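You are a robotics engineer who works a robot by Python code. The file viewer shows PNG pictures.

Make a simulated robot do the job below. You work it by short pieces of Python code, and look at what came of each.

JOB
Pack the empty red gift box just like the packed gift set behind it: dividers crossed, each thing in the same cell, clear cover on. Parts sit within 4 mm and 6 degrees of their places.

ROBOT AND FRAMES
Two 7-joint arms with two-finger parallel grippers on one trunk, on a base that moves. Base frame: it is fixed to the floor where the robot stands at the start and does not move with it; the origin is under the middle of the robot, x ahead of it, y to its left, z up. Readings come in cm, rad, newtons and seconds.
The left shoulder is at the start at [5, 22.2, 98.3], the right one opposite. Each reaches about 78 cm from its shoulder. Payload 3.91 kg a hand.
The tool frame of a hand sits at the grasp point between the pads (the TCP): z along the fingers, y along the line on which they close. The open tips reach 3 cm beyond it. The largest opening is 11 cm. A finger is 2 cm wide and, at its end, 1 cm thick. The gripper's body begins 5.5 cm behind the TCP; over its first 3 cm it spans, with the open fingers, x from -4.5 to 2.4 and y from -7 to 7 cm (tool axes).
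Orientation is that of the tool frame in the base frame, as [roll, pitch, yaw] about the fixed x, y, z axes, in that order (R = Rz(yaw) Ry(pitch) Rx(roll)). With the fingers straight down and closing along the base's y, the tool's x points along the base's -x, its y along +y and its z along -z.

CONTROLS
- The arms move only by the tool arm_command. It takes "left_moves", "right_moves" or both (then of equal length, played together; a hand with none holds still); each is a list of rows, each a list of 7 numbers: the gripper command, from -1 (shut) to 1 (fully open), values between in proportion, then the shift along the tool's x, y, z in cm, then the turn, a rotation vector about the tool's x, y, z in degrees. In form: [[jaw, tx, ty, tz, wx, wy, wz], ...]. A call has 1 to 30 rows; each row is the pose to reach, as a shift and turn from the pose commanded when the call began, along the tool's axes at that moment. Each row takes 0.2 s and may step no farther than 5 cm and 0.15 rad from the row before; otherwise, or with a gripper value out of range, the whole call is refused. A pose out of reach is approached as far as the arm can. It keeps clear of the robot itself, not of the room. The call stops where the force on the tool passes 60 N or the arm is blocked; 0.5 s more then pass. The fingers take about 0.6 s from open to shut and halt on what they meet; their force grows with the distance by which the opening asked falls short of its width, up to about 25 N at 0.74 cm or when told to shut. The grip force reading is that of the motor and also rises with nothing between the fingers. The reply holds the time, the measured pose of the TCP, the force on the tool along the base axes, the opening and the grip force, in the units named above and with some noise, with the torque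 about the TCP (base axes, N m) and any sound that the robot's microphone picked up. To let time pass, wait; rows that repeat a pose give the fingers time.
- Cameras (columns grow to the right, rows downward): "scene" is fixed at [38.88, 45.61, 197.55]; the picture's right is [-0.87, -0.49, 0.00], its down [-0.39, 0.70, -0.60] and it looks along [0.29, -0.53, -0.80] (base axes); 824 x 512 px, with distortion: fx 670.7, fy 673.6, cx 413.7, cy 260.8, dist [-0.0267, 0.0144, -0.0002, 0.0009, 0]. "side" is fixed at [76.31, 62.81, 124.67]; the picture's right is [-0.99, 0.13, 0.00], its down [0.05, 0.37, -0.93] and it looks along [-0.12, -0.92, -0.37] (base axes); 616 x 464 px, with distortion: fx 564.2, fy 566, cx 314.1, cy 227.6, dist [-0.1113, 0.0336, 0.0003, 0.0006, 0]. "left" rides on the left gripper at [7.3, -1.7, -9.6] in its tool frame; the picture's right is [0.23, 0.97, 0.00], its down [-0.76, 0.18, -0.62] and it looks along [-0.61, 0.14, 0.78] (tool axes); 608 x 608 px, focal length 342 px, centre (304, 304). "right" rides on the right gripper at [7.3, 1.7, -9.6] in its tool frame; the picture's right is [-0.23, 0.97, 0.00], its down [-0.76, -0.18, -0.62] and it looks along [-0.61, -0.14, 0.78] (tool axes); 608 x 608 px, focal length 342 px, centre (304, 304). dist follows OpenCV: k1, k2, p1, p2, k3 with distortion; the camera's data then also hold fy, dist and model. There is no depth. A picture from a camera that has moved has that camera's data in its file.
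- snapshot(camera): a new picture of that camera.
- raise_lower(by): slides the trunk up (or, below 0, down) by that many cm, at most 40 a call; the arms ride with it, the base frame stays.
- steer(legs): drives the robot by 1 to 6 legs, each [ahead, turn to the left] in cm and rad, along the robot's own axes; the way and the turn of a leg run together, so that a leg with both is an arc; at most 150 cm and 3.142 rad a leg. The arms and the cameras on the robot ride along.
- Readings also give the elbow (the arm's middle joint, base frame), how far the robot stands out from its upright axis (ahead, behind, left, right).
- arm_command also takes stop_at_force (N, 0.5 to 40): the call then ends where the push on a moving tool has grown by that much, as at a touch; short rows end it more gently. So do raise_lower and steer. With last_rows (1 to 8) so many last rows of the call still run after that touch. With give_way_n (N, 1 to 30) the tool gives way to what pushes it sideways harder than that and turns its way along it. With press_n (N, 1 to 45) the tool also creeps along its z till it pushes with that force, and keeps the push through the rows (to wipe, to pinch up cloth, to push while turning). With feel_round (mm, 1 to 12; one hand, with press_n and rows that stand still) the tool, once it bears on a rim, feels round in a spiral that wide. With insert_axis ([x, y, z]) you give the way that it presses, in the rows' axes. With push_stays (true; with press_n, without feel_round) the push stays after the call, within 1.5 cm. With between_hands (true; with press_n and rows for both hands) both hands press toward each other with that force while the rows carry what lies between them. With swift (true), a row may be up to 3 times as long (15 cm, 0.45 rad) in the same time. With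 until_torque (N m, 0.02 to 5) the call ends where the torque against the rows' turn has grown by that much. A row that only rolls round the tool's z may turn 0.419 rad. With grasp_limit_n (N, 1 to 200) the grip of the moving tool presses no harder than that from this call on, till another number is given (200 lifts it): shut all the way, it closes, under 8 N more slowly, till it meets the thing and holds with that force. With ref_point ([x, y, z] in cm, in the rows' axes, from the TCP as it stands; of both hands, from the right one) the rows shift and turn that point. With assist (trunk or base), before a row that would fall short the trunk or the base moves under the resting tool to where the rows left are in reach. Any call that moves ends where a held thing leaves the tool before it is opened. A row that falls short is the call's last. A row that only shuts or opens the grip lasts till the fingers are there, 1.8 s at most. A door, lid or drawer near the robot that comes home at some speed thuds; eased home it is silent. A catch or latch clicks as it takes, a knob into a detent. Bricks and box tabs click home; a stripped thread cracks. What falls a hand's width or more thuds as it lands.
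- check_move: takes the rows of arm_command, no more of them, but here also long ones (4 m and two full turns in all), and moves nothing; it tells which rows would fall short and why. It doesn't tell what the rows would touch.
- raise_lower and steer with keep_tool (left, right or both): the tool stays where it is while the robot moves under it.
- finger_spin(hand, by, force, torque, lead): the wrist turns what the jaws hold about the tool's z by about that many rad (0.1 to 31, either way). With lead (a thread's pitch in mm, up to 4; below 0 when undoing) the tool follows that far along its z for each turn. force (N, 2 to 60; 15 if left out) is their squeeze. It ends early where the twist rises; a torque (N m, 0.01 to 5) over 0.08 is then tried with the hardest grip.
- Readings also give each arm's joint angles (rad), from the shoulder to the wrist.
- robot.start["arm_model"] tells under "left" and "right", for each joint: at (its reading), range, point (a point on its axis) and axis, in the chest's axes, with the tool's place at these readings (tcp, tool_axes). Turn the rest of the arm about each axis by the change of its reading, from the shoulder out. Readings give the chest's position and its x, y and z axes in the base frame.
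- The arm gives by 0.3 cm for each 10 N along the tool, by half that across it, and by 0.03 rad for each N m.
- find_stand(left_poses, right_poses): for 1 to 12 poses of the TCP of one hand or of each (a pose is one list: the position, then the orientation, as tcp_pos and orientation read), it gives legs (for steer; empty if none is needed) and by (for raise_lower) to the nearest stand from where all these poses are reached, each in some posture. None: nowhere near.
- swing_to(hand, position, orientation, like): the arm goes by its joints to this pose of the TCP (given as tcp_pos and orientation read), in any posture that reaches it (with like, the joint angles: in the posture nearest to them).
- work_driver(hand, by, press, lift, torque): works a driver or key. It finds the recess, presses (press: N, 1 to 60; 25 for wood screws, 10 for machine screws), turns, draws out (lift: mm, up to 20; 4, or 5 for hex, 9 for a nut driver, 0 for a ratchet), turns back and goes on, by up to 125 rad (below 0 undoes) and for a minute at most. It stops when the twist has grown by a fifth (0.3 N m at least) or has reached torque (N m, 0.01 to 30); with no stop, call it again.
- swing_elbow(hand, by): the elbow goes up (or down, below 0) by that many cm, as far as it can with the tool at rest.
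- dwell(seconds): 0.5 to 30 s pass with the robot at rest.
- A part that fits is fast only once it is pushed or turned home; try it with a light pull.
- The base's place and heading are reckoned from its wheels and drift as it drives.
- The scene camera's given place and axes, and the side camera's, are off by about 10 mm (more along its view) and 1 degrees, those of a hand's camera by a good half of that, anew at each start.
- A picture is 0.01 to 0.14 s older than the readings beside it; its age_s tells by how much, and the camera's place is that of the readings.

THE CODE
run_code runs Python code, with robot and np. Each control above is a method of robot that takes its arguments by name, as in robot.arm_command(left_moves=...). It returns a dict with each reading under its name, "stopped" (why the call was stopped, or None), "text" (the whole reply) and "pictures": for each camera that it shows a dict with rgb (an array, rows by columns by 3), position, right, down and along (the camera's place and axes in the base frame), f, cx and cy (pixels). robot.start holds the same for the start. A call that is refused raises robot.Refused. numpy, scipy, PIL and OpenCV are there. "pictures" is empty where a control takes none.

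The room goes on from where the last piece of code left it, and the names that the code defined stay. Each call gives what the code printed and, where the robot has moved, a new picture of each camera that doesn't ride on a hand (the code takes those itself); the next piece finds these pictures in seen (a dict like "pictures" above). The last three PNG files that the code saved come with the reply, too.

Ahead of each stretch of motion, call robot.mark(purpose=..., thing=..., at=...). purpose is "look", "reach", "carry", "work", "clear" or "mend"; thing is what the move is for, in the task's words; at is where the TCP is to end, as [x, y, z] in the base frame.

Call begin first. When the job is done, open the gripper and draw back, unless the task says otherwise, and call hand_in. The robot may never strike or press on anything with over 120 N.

Request:
begin()

```text
The code runs in /workdir/runs/start0.
t: 0.0
left_tcp_pos: [47.31, 9.2, 109.07]
left_orientation: [3.14, 0.002, 3.141]
left_contact_force: [0.3, -0.4, -0.9]
left_ft_torque: [0.01, -0.03, 0.01]
left_opening: 11.0
left_grip_force: 0.1
left_joint angles: [2.178, 0.243, -1.559, 0.993, -1.133, 2.011, -2.288]
left_elbow: [28.85, 27.22, 114.95]
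right_tcp_pos: [36.81, -28.64, 108.32]
right_orientation: [-3.139, 0.0, 3.14]
right_contact_force: [0.6, -0.3, 0.1]
right_ft_torque: [0.01, 0.0, 0.0]
right_opening: 10.99
right_grip_force: 0.1
right_joint angles: [-0.267, 2.372, 0.731, 1.614, -0.766, 1.794, -2.59]
right_elbow: [12.15, -42.01, 119.22]
trunk travel left (down, up): [-22.5, 25.7]
robot x, y, heading: [0.18, -0.25, 0.001]
stands out: [52.1, 29.3, 33.7, 49.4]
chest position: [-0.08, -0.02, 98.27]
chest axes: [[1.0, 0.0, 0.0], [0.0, 1.0, 0.0], [0.0, 0.0, 1.0]]
at 0 s; pictures: scene, side
```

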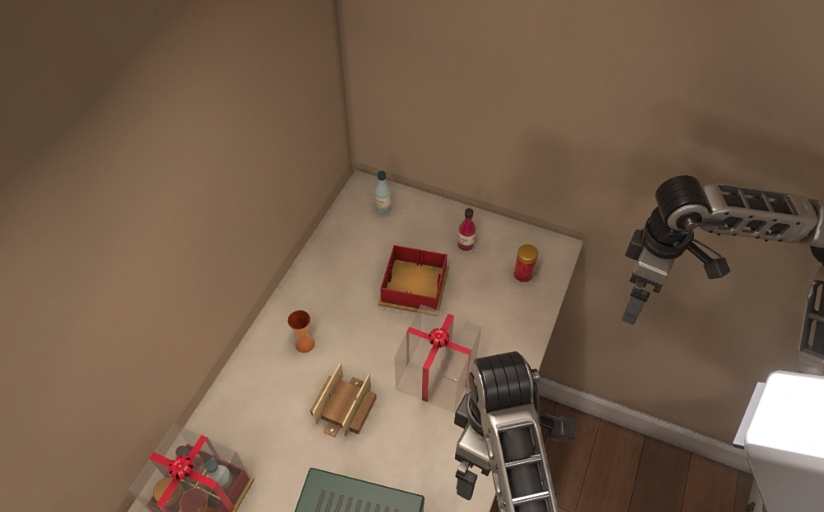

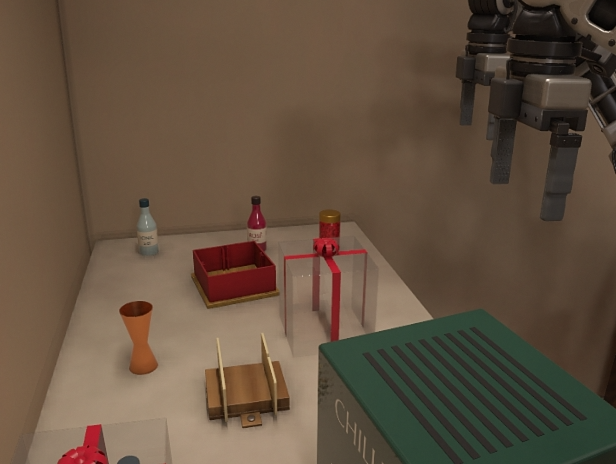

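```python
from PIL import Image
import cv2, json
print(robot.start.keys())
P={}
for c in ['scene','side','left','right']:
    r=robot.snapshot(camera=c)
    P[c]=r['pictures'][c]
    print(c,{k:v for k,v in P[c].items() if k!='rgb'})
def crop(p,x0,y0,x1,y1,s,name):
    im=Image.fromarray(p['rgb']).crop((x0,y0,x1,y1)).resize((int((x1-x0)*s),int((y1-y0)*s)),Image.LANCZOS); im.save(name)
crop(P['scene'],100,150,620,512,2.6,'a.png')
Image.fromarray(P['left']['rgb']).save('l.png');Image.fromarray(P['right']['rgb']).save('r.png')
print(robot.start['arm_model'])
```

```text
dict_keys(['stopped', 'text', 't', 'left_tcp_pos', 'left_orientation', 'left_contact_force', 'left_ft_torque', 'left_opening', 'left_grip_force', 'left_joint angles', 'left_elbow', 'right_tcp_pos', 'right_orientation', 'right_contact_force', 'right_ft_torque', 'right_opening', 'right_grip_force', 'right_joint angles', 'right_elbow', 'trunk travel left (down, up)', 'robot x, y, heading', 'stands out', 'chest position', 'chest axes', 'pictures', 'arm_model'])
scene {'position': array([ 38.88,  45.61, 197.55]), 'right': array([-0.8733, -0.4872,  0.    ]), 'down': array([-0.3882,  0.6959, -0.6041]), 'along': array([ 0.2943, -0.5276, -0.7969]), 'f': 670.7, 'cx': 413.7, 'cy': 260.8, 'fy': 673.6, 'dist': array([-0.0267,  0.0144, -0.0002,  0.0009,  0.    ]), 'model': 'radial', 'age_s': 0.135}
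side {'position': array([ 76.31,  62.81, 124.67]), 'right': array([-0.9912,  0.132 ,  0.    ]), 'down': array([ 0.049 ,  0.3682, -0.9285]), 'along': array([-0.1226, -0.9203, -0.3714]), 'f': 564.2, 'cx': 314.1, 'cy': 227.6, 'fy': 566.0, 'dist': array([-0.1113,  0.0336,  0.0003,  0.0006,  0.    ]), 'model': 'radial', 'age_s': 0.129}
left {'position': array([ 39.98,   7.51, 118.75]), 'right': array([-0.2263,  0.9741,  0.0019]), 'down': array([0.7614, 0.1756, 0.6241]), 'along': array([ 0.6076,  0.1427, -0.7813]), 'f': 342.4, 'cx': 304.0, 'cy': 304.0, 'age_s': 0.131}
right {'position': array([ 29.46, -26.88, 117.8 ]), 'right': array([ 0.2292,  0.9734, -0.0011]), 'down': array([ 0.7614, -0.1786,  0.6231]), 'along': array([ 0.6064, -0.1436, -0.7821]), 'f': 342.4, 'cx': 304.0, 'cy': 304.0, 'age_s': 0.12}
{'left': {'at': [2.17869, 0.2426, -1.55875, 0.99344, -1.13307, 2.00992, -2.28778], 'range': [[-1.15192, 2.96706], [-0.40143, 2.56563], [-2.56563, 2.56563], [0.03491, 2.51327], [-2.86234, 2.86234], [-2.00713, 2.00713], [-3.00197, 3.00197]], 'point': [[5.0, 15.78, 0.0], [5.0, 22.22, 0.0], [12.11, 24.37, 4.95], [29.1, 27.43, 16.79], [35.7, 22.6, 21.48], [47.34, 9.24, 29.82], [47.34, 9.24, 24.32]], 'axis': [[0.0, -1.0, 0.0], [-0.5711, 0.0, 0.8209], [-0.7969, -0.2401, -0.5544], [0.5734, -0.0118, -0.8192], [-0.5943, 0.6823, -0.4258], [0.7539, 0.657, 0.0007], [-0.001, 0.0, 1.0]], 'slides': [False, False, False, False, False, False, False], 'tcp': [47.36, 9.24, 10.82], 'tool_axes': [[-1.0, 0.0001, -0.001], [0.0001, 1.0, 0.0], [0.001, 0.0, -1.0]]}, 'right': {'at': [-0.26651, 2.37243, 0.73164, 1.61373, -0.7662, 1.7949, -2.58955], 'range': [[-1.15192, 2.96706], [-0.40143, 2.56563], [-2.56563, 2.56563], [0.03491, 2.51327], [-2.86234, 2.86234], [-2.00713, 2.00713], [-3.00197, 3.00197]], 'point':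 [[5.0, -15.78, 0.0], [5.0, -22.22, 0.0], [6.69, -28.43, 6.19], [12.31, -41.96, 21.13], [20.42, -38.62, 24.59], [36.7, -28.64, 28.94], [36.71, -28.65, 23.44]], 'axis': [[0.0, -1.0, 0.0], [-0.9647, 0.0, 0.2634], [0.1892, -0.6956, 0.6931], [-0.5082, 0.5346, 0.6753], [0.8313, 0.5094, 0.2223], [-0.5223, 0.8528, -0.0011], [0.0007, -0.0009, -1.0]], 'slides': [False, False, False, False, False, False, False], 'tcp': [36.72, -28.66, 9.94], 'tool_axes': [[-1.0, 0.0025, -0.0007], [0.0025, 1.0, -0.0009], [0.0007, -0.0009, -1.0]]}}
at 0 s; pictures: a.png, l.png, r.png
```

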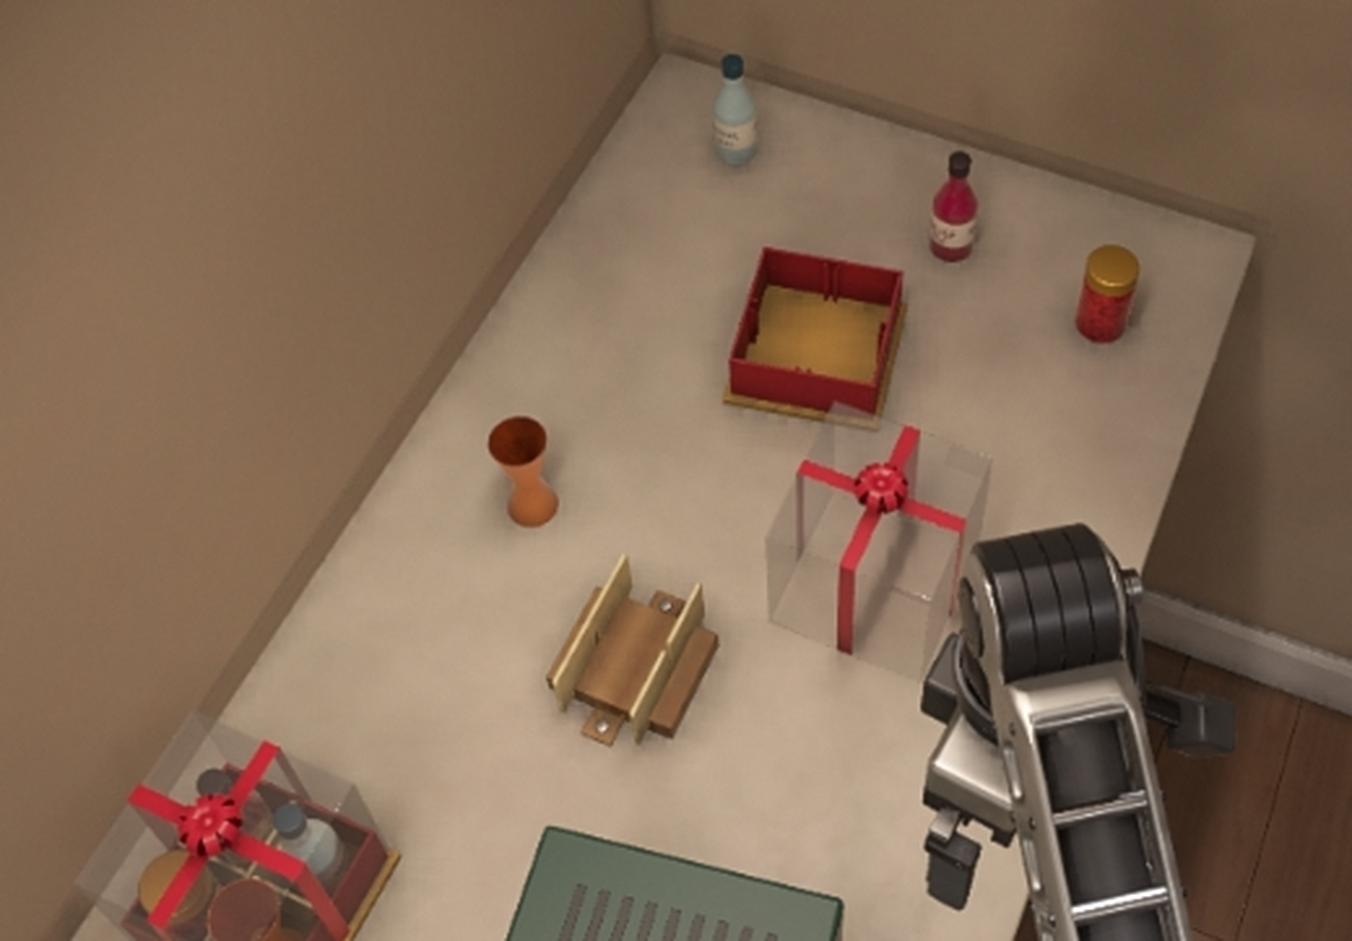

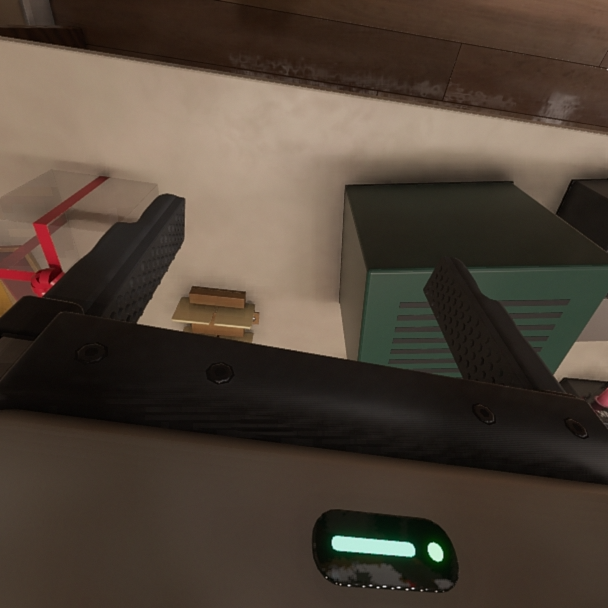

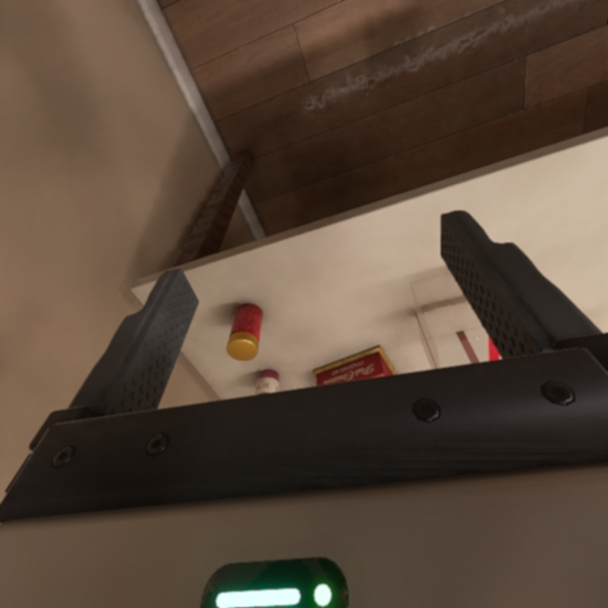

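```python
def avg(c,n=6):
    ps=[robot.snapshot(camera=c)['pictures'][c] for i in range(n)]
    p=dict(ps[-1]); p['rgb']=np.mean([q['rgb'].astype(float) for q in ps],0).round().astype(np.uint8); return p
for c in ['scene','side','left','right']: P[c]=avg(c)
P0=dict(P)
crop(P['side'],100,180,400,464,4,'a.png')
crop(P['scene'],120,400,280,512,8,'b.png')
crop(P['scene'],290,230,490,450,6,'c.png')
```

```text
at 0 s; pictures: a.png, b.png, c.png
```

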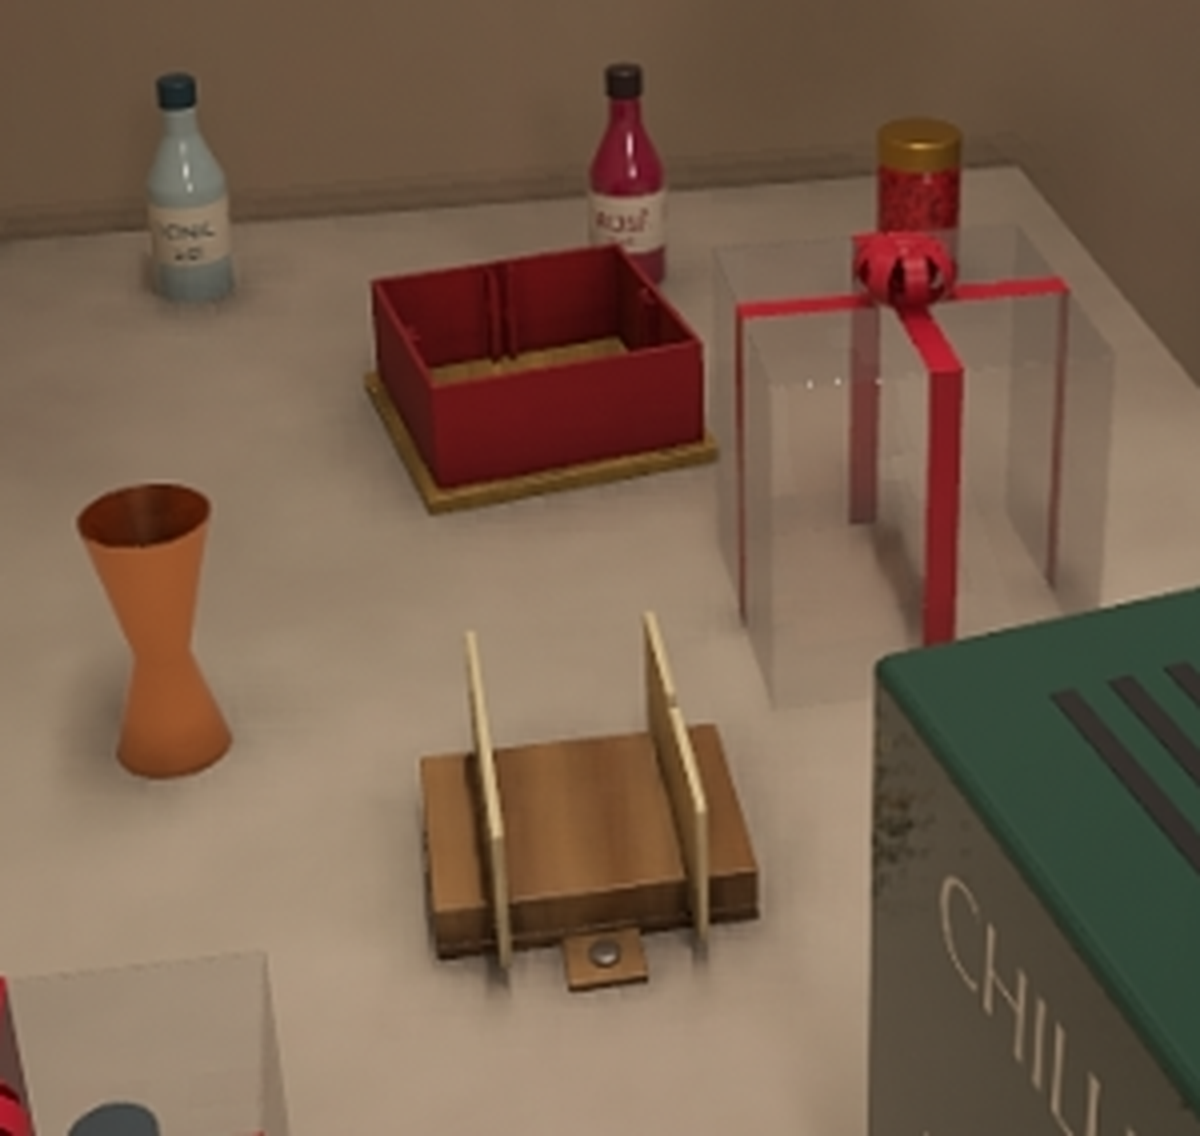

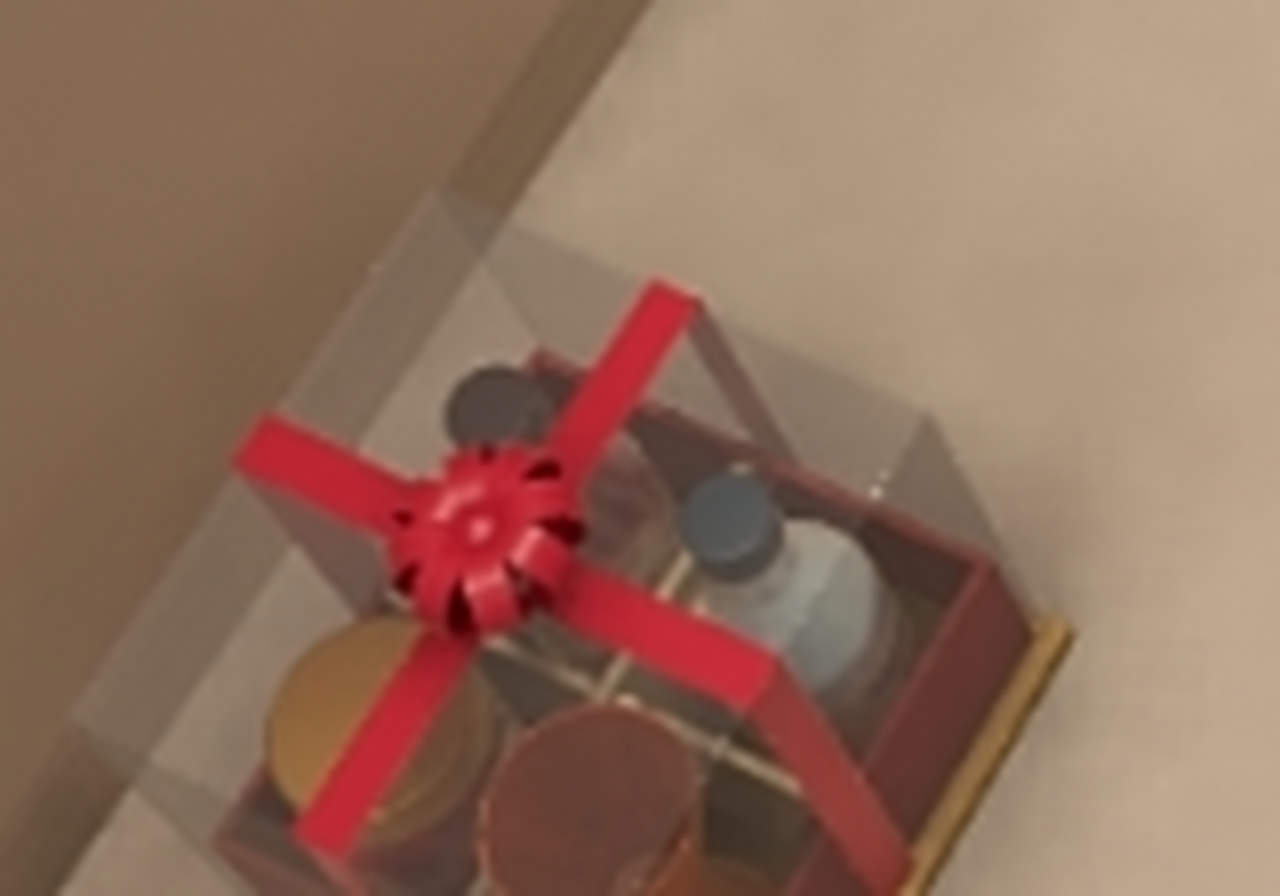

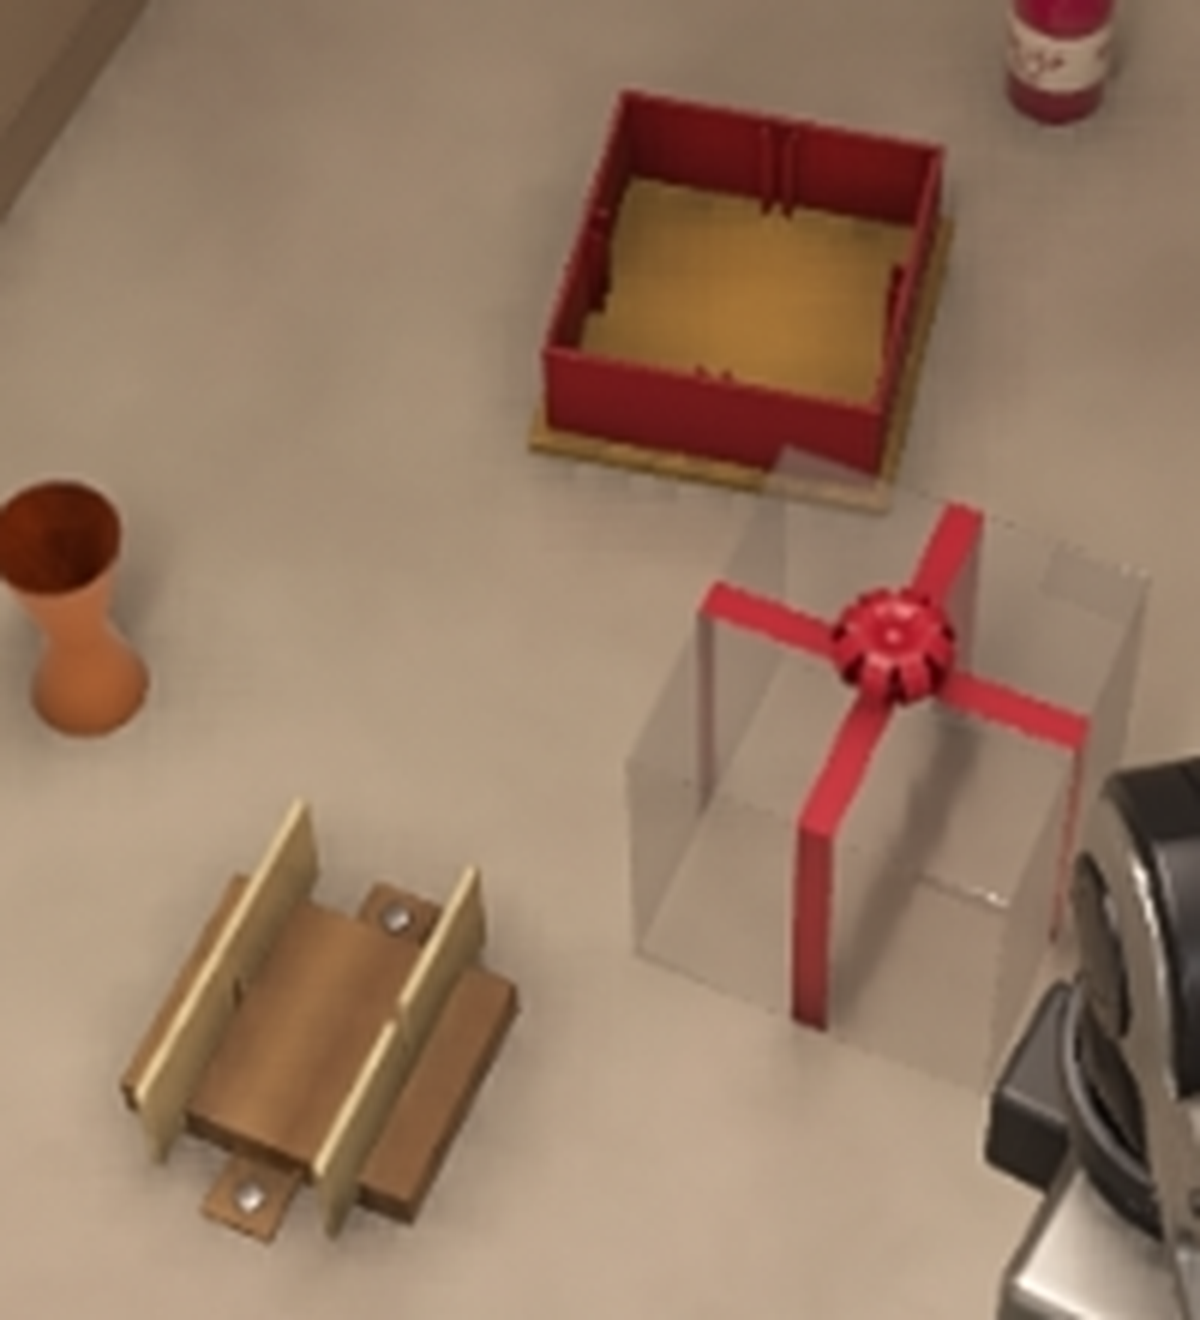

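```python
from scipy.spatial.transform import Rotation as Rot
from scipy.optimize import least_squares
np.set_printoptions(precision=2,suppress=True,linewidth=150)
def camR(p): return np.array([p['right'],p['down'],p['along']],float)
def Kd(p): return np.array([[p['f'],0,p['cx']],[0,p.get('fy',p['f']),p['cy']],[0,0,1.]]), np.array(p.get('dist',np.zeros(5)),float)
def ray(p,uv):
    K,d=Kd(p); n=cv2.undistortPoints(np.array([[uv]],float),K,d)[0,0]
    v=camR(p).T@np.array([n[0],n[1],1]); return np.array(p['position'],float),v/np.linalg.norm(v)
def proj(p,X):
    X=np.atleast_2d(np.array(X,float)); K,d=Kd(p); c=(X-p['position'])@camR(p).T
    return cv2.projectPoints(c,np.zeros(3),np.zeros(3),K,d)[0][:,0]
def tri(*obs):
    A=np.zeros((3,3));b=np.zeros(3);rs=[ray(p,uv) for p,uv in obs]
    for o,v in rs: M=np.eye(3)-np.outer(v,v);A+=M;b+=M@o
    X=np.linalg.solve(A,b); return X,[round(float(np.linalg.norm(np.cross(X-o,v))),2) for o,v in rs]
def onz(p,uv,z):
    o,v=ray(p,uv); return o+v*(z-o[2])/v[2]
sc=lambda u,v:(290+u/6,230+v/6); sd=lambda u,v:(100+u/4,180+v/4); sa=lambda u,v:(100+u/2.6,150+v/2.6)
cor={'A':(sc(624,92),sd(373,283)),'B':(sc(944,148),sd(620,245)),'C':(sc(880,410),sd(702,342)),'D':(sc(544,350),sd(432,388)),
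'plD':(sc(529,447),sd(432,514)),'plC':(sc(887,512),sd(718,459)),
'd1far':(sc(302,802),sd(471,634)),'d1near':(sc(143,1100),sd(497,835)),'d2far':(sc(472,870),sd(650,614)),'d2near':(sc(319,1168),sd(701,808)),'d2slot':(sc(397,1015),sd(675,706)),
'screw':(sc(250,1195),sd(604,952)),'jigtop':(sc(58,537),sd(144,515)),
'ribY+':(sc(817,832),sd(946,371)),'ribX+':(sc(708,597),sd(740,312)),'ribX-':(sc(1084,733),sd(1066,287)),'ribY+bot':(sc(810,1026),None),
'ribY-':(sc(966,508),sd(866,235)),'bow':(sc(893,630),sd(903,243)),
'tonic':(sa(733,62),sd(176,79)),'rose':(sa(960,160),sd(624,69)),'jar':(sa(1113,265),sd(920,130)),
'tblc':(sa(1255,238),sd(1020,166)),'chill':(sa(547,828),sd(877,662))}
for k,(a,b) in cor.items():
    if b is None: continue
    print(k,*tri((P['scene'],a),(P['side'],b)))
crop(P['right'],200,270,520,420,4,'a.png')
crop(P['left'],0,150,300,360,4,'b.png')
```

```text
A [ 86.12 -31.11  83.72] [0.53, 0.53]
B [ 74.95 -34.61  83.48] [0.54, 0.54]
C [ 71.79 -23.6   83.48] [0.44, 0.44]
D [ 82.94 -20.    83.81] [0.42, 0.42]
plD [ 83.33 -19.24  78.48] [0.45, 0.45]
plC [ 71.22 -23.29  77.99] [0.38, 0.38]
d1far [80.8  -1.25 84.  ] [0.28, 0.28]
d1near [79.68  9.56 84.02] [0.11, 0.11]
d2far [74.88 -1.87 83.92] [0.27, 0.27]
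d2near [73.84  8.78 83.88] [0.17, 0.17]
d2slot [74.35  3.45 83.86] [0.26, 0.26]
screw [76.83  8.94 78.96] [0.09, 0.09]
jigtop [91.43 -3.97 87.64] [0.34, 0.34]
ribY+ [64.44 -5.1  90.66] [0.27, 0.27]
ribX+ [ 71.09 -10.45  90.84] [0.37, 0.37]
ribX- [ 58.89 -11.98  90.44] [0.43, 0.43]
ribY- [ 65.63 -17.28  90.67] [0.4, 0.4]
bow [ 65.08 -11.08  92.9 ] [0.33, 0.33]
tonic [ 96.06 -43.32  89.71] [0.62, 0.62]
rose [ 74.29 -43.11  89.25] [0.6, 0.6]
jar [ 59.66 -41.87  85.78] [0.56, 0.56]
tblc [ 51.38 -57.05  77.66] [0.66, 0.66]
chill [70.43 21.41 96.91] [0.09, 0.09]
at 0 s; pictures: a.png, b.png
```

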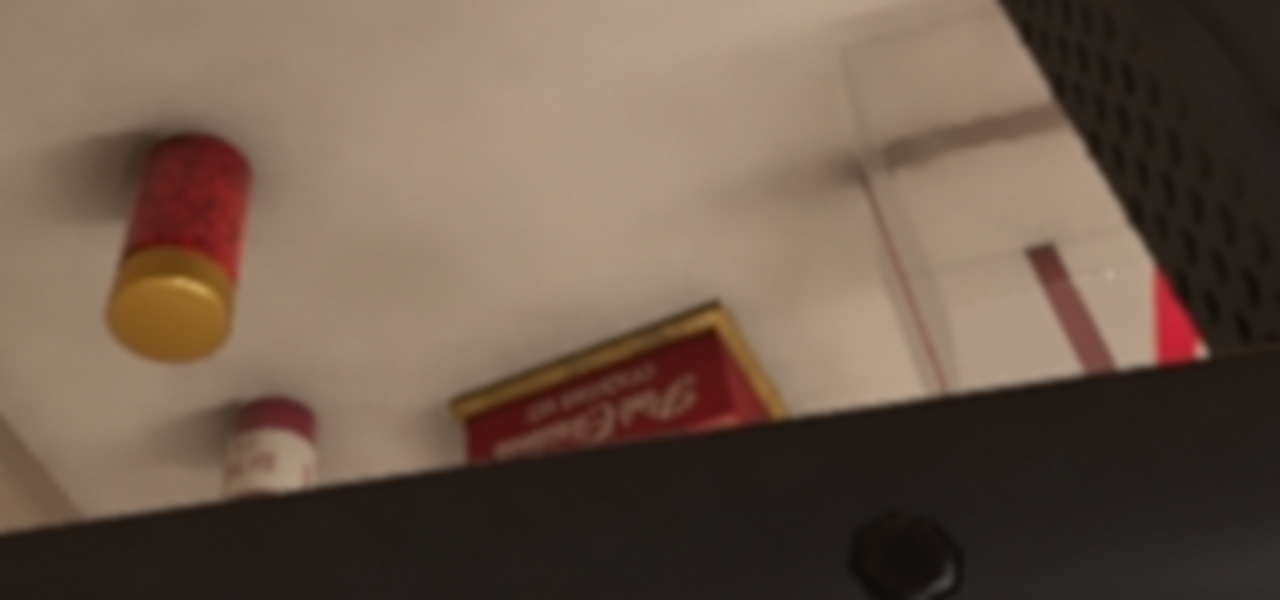

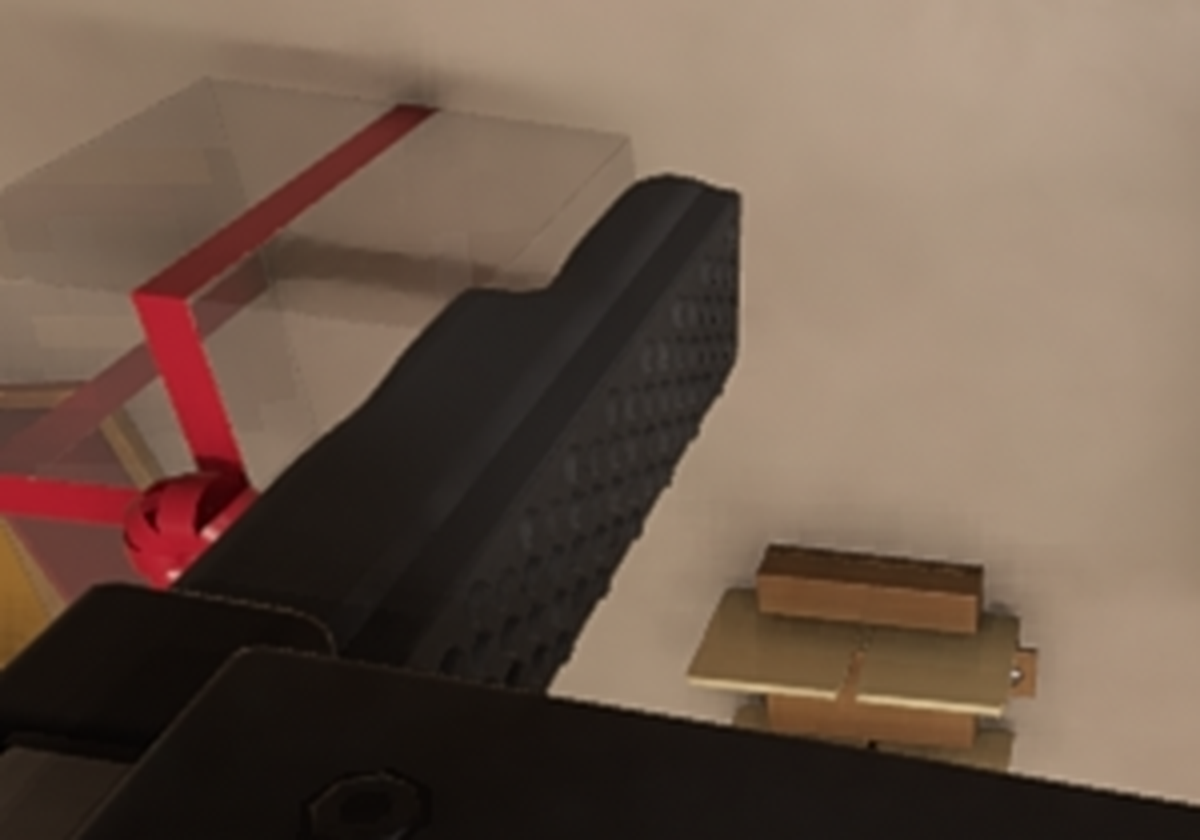

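```python
sb=lambda u,v:(120+u/8,400+v/8)
S=P['scene']
for k,uv,z in [('refA',sb(538,350),83.9),('refB',sb(990,560),83.9),('refD',sb(215,840),83.9),('refplB',sb(1068,620),78.7),('cross',sb(605,697),83.5),('rose',sb(497,408),90.6),('tonic',sb(732,515),90.6),('jar',sb(378,715),86.7),('jig',sb(590,815),88.5),('bow',sb(480,525),93.5)]:
    print(k,onz(S,uv,z))
for k,uv,z in [('corner',sa(665,55),78),('tblc',sa(1255,238),78),('back',sa(250,680),78),('front',sa(1142,590),78),('front2',sa(1020,935),78),('chill1',sa(547,828),97),('chill2',sa(843,900),97),('skirt',sa(1150,620),0),('skirt2',sa(1345,712),0)]:
    print(k,onz(S,uv,z))
def Rdown(yaw,pitch=0):
    # fingers down, yaw in deg; pitch = lean of fingers toward tool-forward direction
    return Rot.from_euler('z',yaw,degrees=True)*Rot.from_euler('y',-pitch,degrees=True)*Rot.from_matrix(np.diag([-1.,1,-1]))
def pose(p,R): return [float(x) for x in p]+[float(x) for x in R.as_euler('xyz')]
print(Rdown(0,30).as_matrix())
for pt in [0,20,35,45]:
    r=robot.find_stand(right_poses=[pose([96,-43,91],Rdown(-10,pt)),pose([91.4,-4,89],Rdown(15,pt)),pose([79,-27,86],Rdown(17,0))])
    print(pt,r['text'])
r=robot.find_stand(right_poses=[pose([74.3,3.5,85],Rdown(95,0)),pose([80.3,4,85],Rdown(95,0)),pose([79,-27,86],Rdown(107,0)),pose([79,-27,86],Rdown(17,0))]);print(r['text'])
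r=robot.find_stand(left_poses=[pose([74.3,3.5,85],Rdown(-85,0)),pose([80.3,4,85],Rdown(-85,0)),pose([79,-27,86],Rdown(-73,0)),pose([79,-27,86],Rdown(17,0))]);print(r['text'])
crop(P['scene'],170,440,270,512,12,'b.png')
crop(P['scene'],560,150,824,512,3,'c.png')
```

```text
refA [96.17 25.27 83.9 ]
refB [84.51 24.11 83.9 ]
refD [95.03 36.9  83.9 ]
refplB [84.22 23.36 78.7 ]
cross [90.02 30.47 83.5 ]
rose [92.71 27.86 90.6 ]
tonic [87.   27.23 90.6 ]
jar [92.46 33.51 86.7 ]
jig [86.48 33.14 88.5 ]
bow [89.95 30.36 93.5 ]
corner [109.22 -50.86  78.  ]
tblc [ 51.94 -57.19  78.  ]
back [101.9   18.39  78.  ]
front [ 47.32 -20.55  78.  ]
front2 [44.47  7.34 78.  ]
chill1 [70.49 21.39 97.  ]
chill2 [53.29 16.57 97.  ]
skirt [ 50.35 -60.37   0.  ]
skirt2 [ 25.09 -60.51   0.  ]
[[-0.87  0.    0.5 ]
 [ 0.    1.    0.  ]
 [-0.5   0.   -0.87]]
0 legs: [[0.0, -0.785], [42.43, 0.0], [0.0, 2.356]]
by: 10.0
20 legs: [[0.0, -0.785], [31.82, 0.0], [0.0, 1.833]]
by: 10.0
35 legs: [[0.0, -0.244], [30.92, 0.0], [0.0, 0.506]]
by: 0.0
45 legs: [[0.0, -0.244], [30.92, 0.0], [0.0, 0.506]]
by: 0.0
legs: [[30.0, 0.0], [0.0, 0.262]]
by: 0.0
legs: [[0.0, -0.644], [37.5, 0.0], [0.0, 0.382]]
by: 0.0
at 0 s; pictures: scene, side, b.png, c.png
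```

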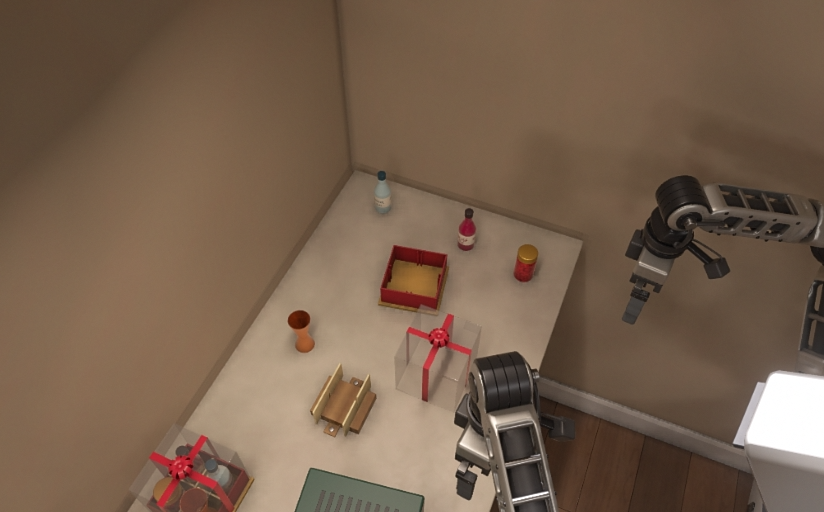

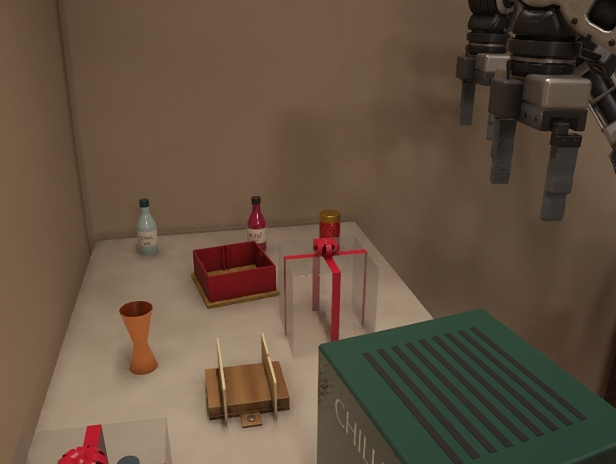

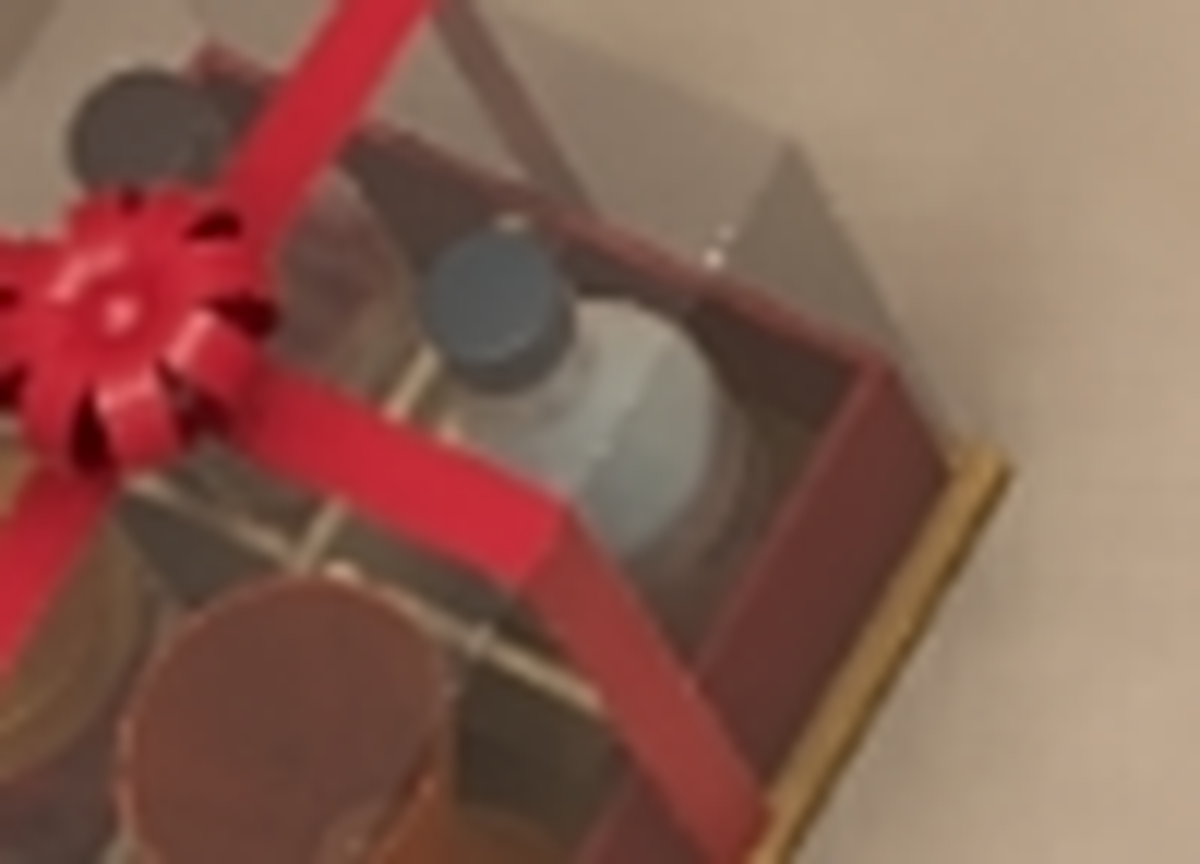

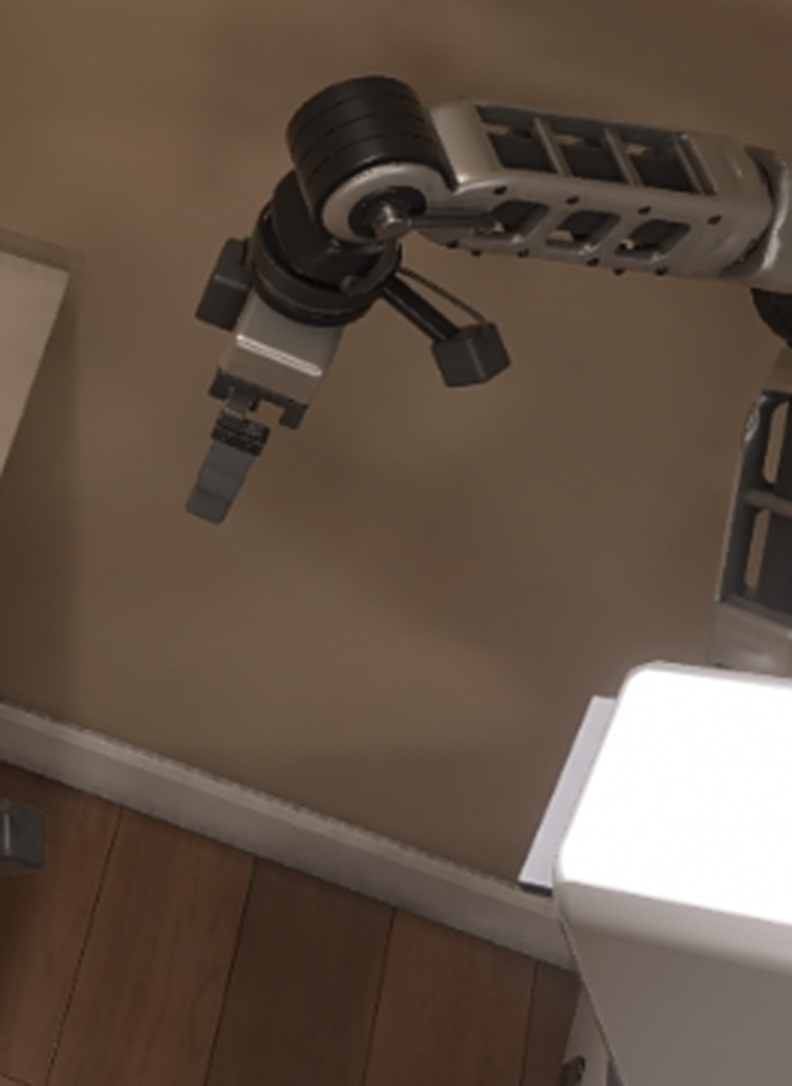

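```python
r=robot.snapshot(camera='right'); print(r.keys()); print(r['text'])
AM=robot.start['arm_model']
def fk(h,q):
    m=AM[h]; T=np.eye(4); pts=[]
    for i in range(7):
        a=np.array(m['axis'][i]);a=a/np.linalg.norm(a);p=np.array(m['point'][i])
        pts.append(T[:3,:3]@p+T[:3,3])
        R=Rot.from_rotvec(a*(q[i]-m['at'][i])).as_matrix();M=np.eye(4);M[:3,:3]=R;M[:3,3]=p-R@p;T=T@M
    return T[:3,:3]@np.array(m['tcp'])+T[:3,3],T[:3,:3]@np.array(m['tool_axes']).T,np.array(pts)
def ik(h,p,R,stand,q0=None):
    x,y,hd,z=stand; B=Rot.from_euler('z',hd).as_matrix(); o=np.array([x,y,z])
    pc=B.T@(np.array(p)-o);Rc=B.T@R.as_matrix(); rg=np.array(AM[h]['range'])
    if q0 is None:q0=np.array(AM[h]['at'])
    q0=np.clip(q0,rg[:,0]+.06,rg[:,1]-.06)
    def f(q):
        a,b,_=fk(h,q);return np.r_[a-pc,30*Rot.from_matrix(b@Rc.T).as_rotvec(),0.05*(q-q0)]
    s=least_squares(f,q0,bounds=(rg[:,0]+.05,rg[:,1]-.05));pts=fk(h,s.x)[2]
    return s.x,np.linalg.norm(s.fun[:6]),B@pts[3]+o
for stand in [(30,0,0.1,110)]:
    q=None
    for n,p,R in [('rack1',[74.3,3.5,85],Rdown(95.6)),('rack1up',[74.3,3.5,98],Rdown(95.6)),('boxy',[79,-27,85],Rdown(107)),('rack2',[80.3,4,85],Rdown(95.6)),('boxx',[79,-27,85],Rdown(17)),('jar',[59.7,-42,87],Rdown(-10)),('jig',[91.4,-4,89],Rdown(17,0)),('jig10',[91.4,-4,89],Rdown(17,10)),('rose',[74.3,-43,91],Rdown(0)),('ton20',[96,-43,91],Rdown(-15,20)),('ton30',[96,-43,91],Rdown(-15,30)),('cov',[65,-11,94],Rdown(7)),('covup',[79,-27,108],Rdown(17))]:
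        q,e,el=ik('right',p,R,stand,q);print(n,q,round(e,2),el)
```

```text
dict_keys(['stopped', 'text', 'taken', 'pictures'])
taken
rack1 [-1.1   2.52  0.93  2.23 -1.74  0.87 -2.95] 15.64 [ 61.58 -35.38 120.26]
rack1up [-1.1   2.52  1.3   2.19 -1.48  1.21 -2.95] 14.51 [ 61.43 -35.13 120.93]
boxy [-0.82  2.52 -0.1   2.02 -2.54  0.06 -2.95] 12.99 [ 57.79 -37.23 124.87]
rack2 [-1.1   2.52  0.9   2.16 -1.8   0.82 -2.95] 18.59 [ 61.59 -35.42 120.2 ]
boxx [-1.1   2.28  0.68  1.66 -1.27  1.05 -2.76] 0.0 [ 58.12 -41.38 117.81]
jar [-1.1   1.19  1.07  2.18 -1.74  1.62 -2.6 ] 0.0 [ 32.15 -50.56 104.93]
jig [-1.1   2.52  0.92  1.6  -1.2   1.01 -2.55] 13.95 [ 61.58 -35.39 120.25]
jig10 [-1.1   2.52  0.91  1.64 -1.33  0.89 -2.46] 11.88 [ 61.58 -35.4  120.22]
rose [-0.91  1.76  0.81  1.64 -1.46  1.45 -2.83] 0.0 [ 46.42 -49.79 113.19]
ton20 [-1.1   2.52  0.25  0.91 -0.63  0.79 -2.95] 1.58 [ 61.43 -36.3  119.3 ]
ton30 [-1.07  2.51  0.2   1.01 -0.68  0.56 -2.89] 0.0 [ 61.01 -36.67 119.78]
cov [-0.83  2.52  0.86  2.21 -1.18  1.08 -1.9 ] 0.0 [ 57.99 -35.82 125.98]
covup [-0.74  2.29  0.9   1.51 -1.06  1.62 -2.85] 0.0 [ 54.1  -41.41 124.55]
at 0 s; pictures: none, as the robot has not moved
```

```python
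crop(P['right'],100,0,330,310,4,'a.png')
crop(P['scene'],520,220,780,490,4,'b.png')
rng=np.random.default_rng(0)
rg=np.array(AM['right']['range'])
for n,p,R in [('rack1',[74.3,3.5,85],Rdown(95.6)),('rack1b',[74.3,3.5,85],Rdown(-84.4)),('box17',[79,-27,85],Rdown(17))]:
    print(n)
    for i in range(14):
        q0=rng.uniform(rg[:,0],rg[:,1]); q0[0]=rng.uniform(1,2.2);q0[1]=rng.uniform(0,1)
        q,e,el=ik('right',p,R,(30,0,0.1,110),q0)
        if e<0.1: print('  ',q,el)
```

```text
rack1
   [ 2.09 -0.1  -2.52  1.52 -0.72  0.79  2.55] [ 63.01 -14.77 123.28]
   [ 2.09 -0.1  -2.52  1.52 -0.72  0.79  2.55] [ 63.01 -14.77 123.28]
   [ 0.98  0.12 -0.98  1.52  0.9  -1.96 -0.49] [ 62.54 -21.01  94.3 ]
   [ 1.44  0.26 -1.59  1.52 -1.7   1.51  2.84] [ 66.63 -24.26 106.01]
   [ 2.09 -0.1  -2.52  1.52  2.42 -0.79 -0.59] [ 63.01 -14.78 123.28]
   [ 1.68  0.21 -1.91  1.52  1.69 -1.27 -0.3 ] [ 66.88 -23.09 112.43]
   [ 2.09 -0.1  -2.52  1.52 -0.72  0.79  2.55] [ 63.01 -14.77 123.28]
rack1b
   [ 1.74  0.19 -1.99  1.52  1.77 -1.19  2.83] [ 66.71 -22.41 114.21]
   [ 1.44  0.25 -1.6   1.52 -1.69  1.5  -0.3 ] [ 66.65 -24.26 106.15]
   [ 2.09 -0.1  -2.52  1.52 -0.72  0.79 -0.59] [ 63.01 -14.77 123.29]
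   [ 0.98  0.12 -0.98  1.52 -2.24  1.96 -0.49] [ 62.55 -21.02  94.31]
   [ 1.95  0.06 -2.28  1.52  2.07 -0.96  2.73] [ 65.27 -18.97 119.71]
   [ 0.98  0.12 -0.98  1.52 -2.24  1.96 -0.49] [ 62.55 -21.02  94.31]
   [ 1.07  0.17 -1.1   1.52  1.03 -1.87  2.72] [ 63.76 -22.29  96.45]
   [ 0.98  0.12 -0.98  1.52  0.9  -1.96  2.65] [ 62.54 -21.01  94.3 ]
   [ 1.74  0.19 -1.99  1.52 -1.37  1.19 -0.31] [ 66.71 -22.41 114.22]
   [ 2.09 -0.1  -2.52  1.52 -0.72  0.79 -0.59] [ 63.01 -14.77 123.29]
   [ 1.03  0.15 -1.05  1.52  0.98 -1.91  2.69] [ 63.29 -21.82  95.57]
box17
   [ 1.07  0.99 -1.09  1.65  1.31 -1.65  0.39] [ 55.59 -43.8  102.32]
   [ 2.01  0.88 -2.41  1.66 -1.3   1.08 -2.75] [ 57.98 -41.75 117.19]
   [ 2.   -0.35  2.4   1.65  1.12  0.93  1.97] [ 62.56 -10.05 120.6 ]
   [ 2.07 -0.27  2.52  1.66  0.99  0.83  2.04] [ 62.56 -12.16 122.52]
   [ 2.07 -0.27  2.52  1.65  0.99  0.83  2.04] [ 62.56 -12.16 122.52]
   [ 2.07  0.83 -2.52  1.65  1.91 -1.02  0.37] [ 58.31 -40.83 118.62]
   [ 1.25  1.03 -1.33  1.65  1.4  -1.55  0.41] [ 55.91 -44.29 104.99]
   [ 2.07 -0.27  2.52  1.66  0.99  0.83  2.04] [ 62.56 -12.16 122.52]
   [ 1.23  1.02 -1.31  1.65  1.39 -1.56  0.41] [ 55.88 -44.26 104.78]
at 0 s; pictures: a.png, b.png
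```

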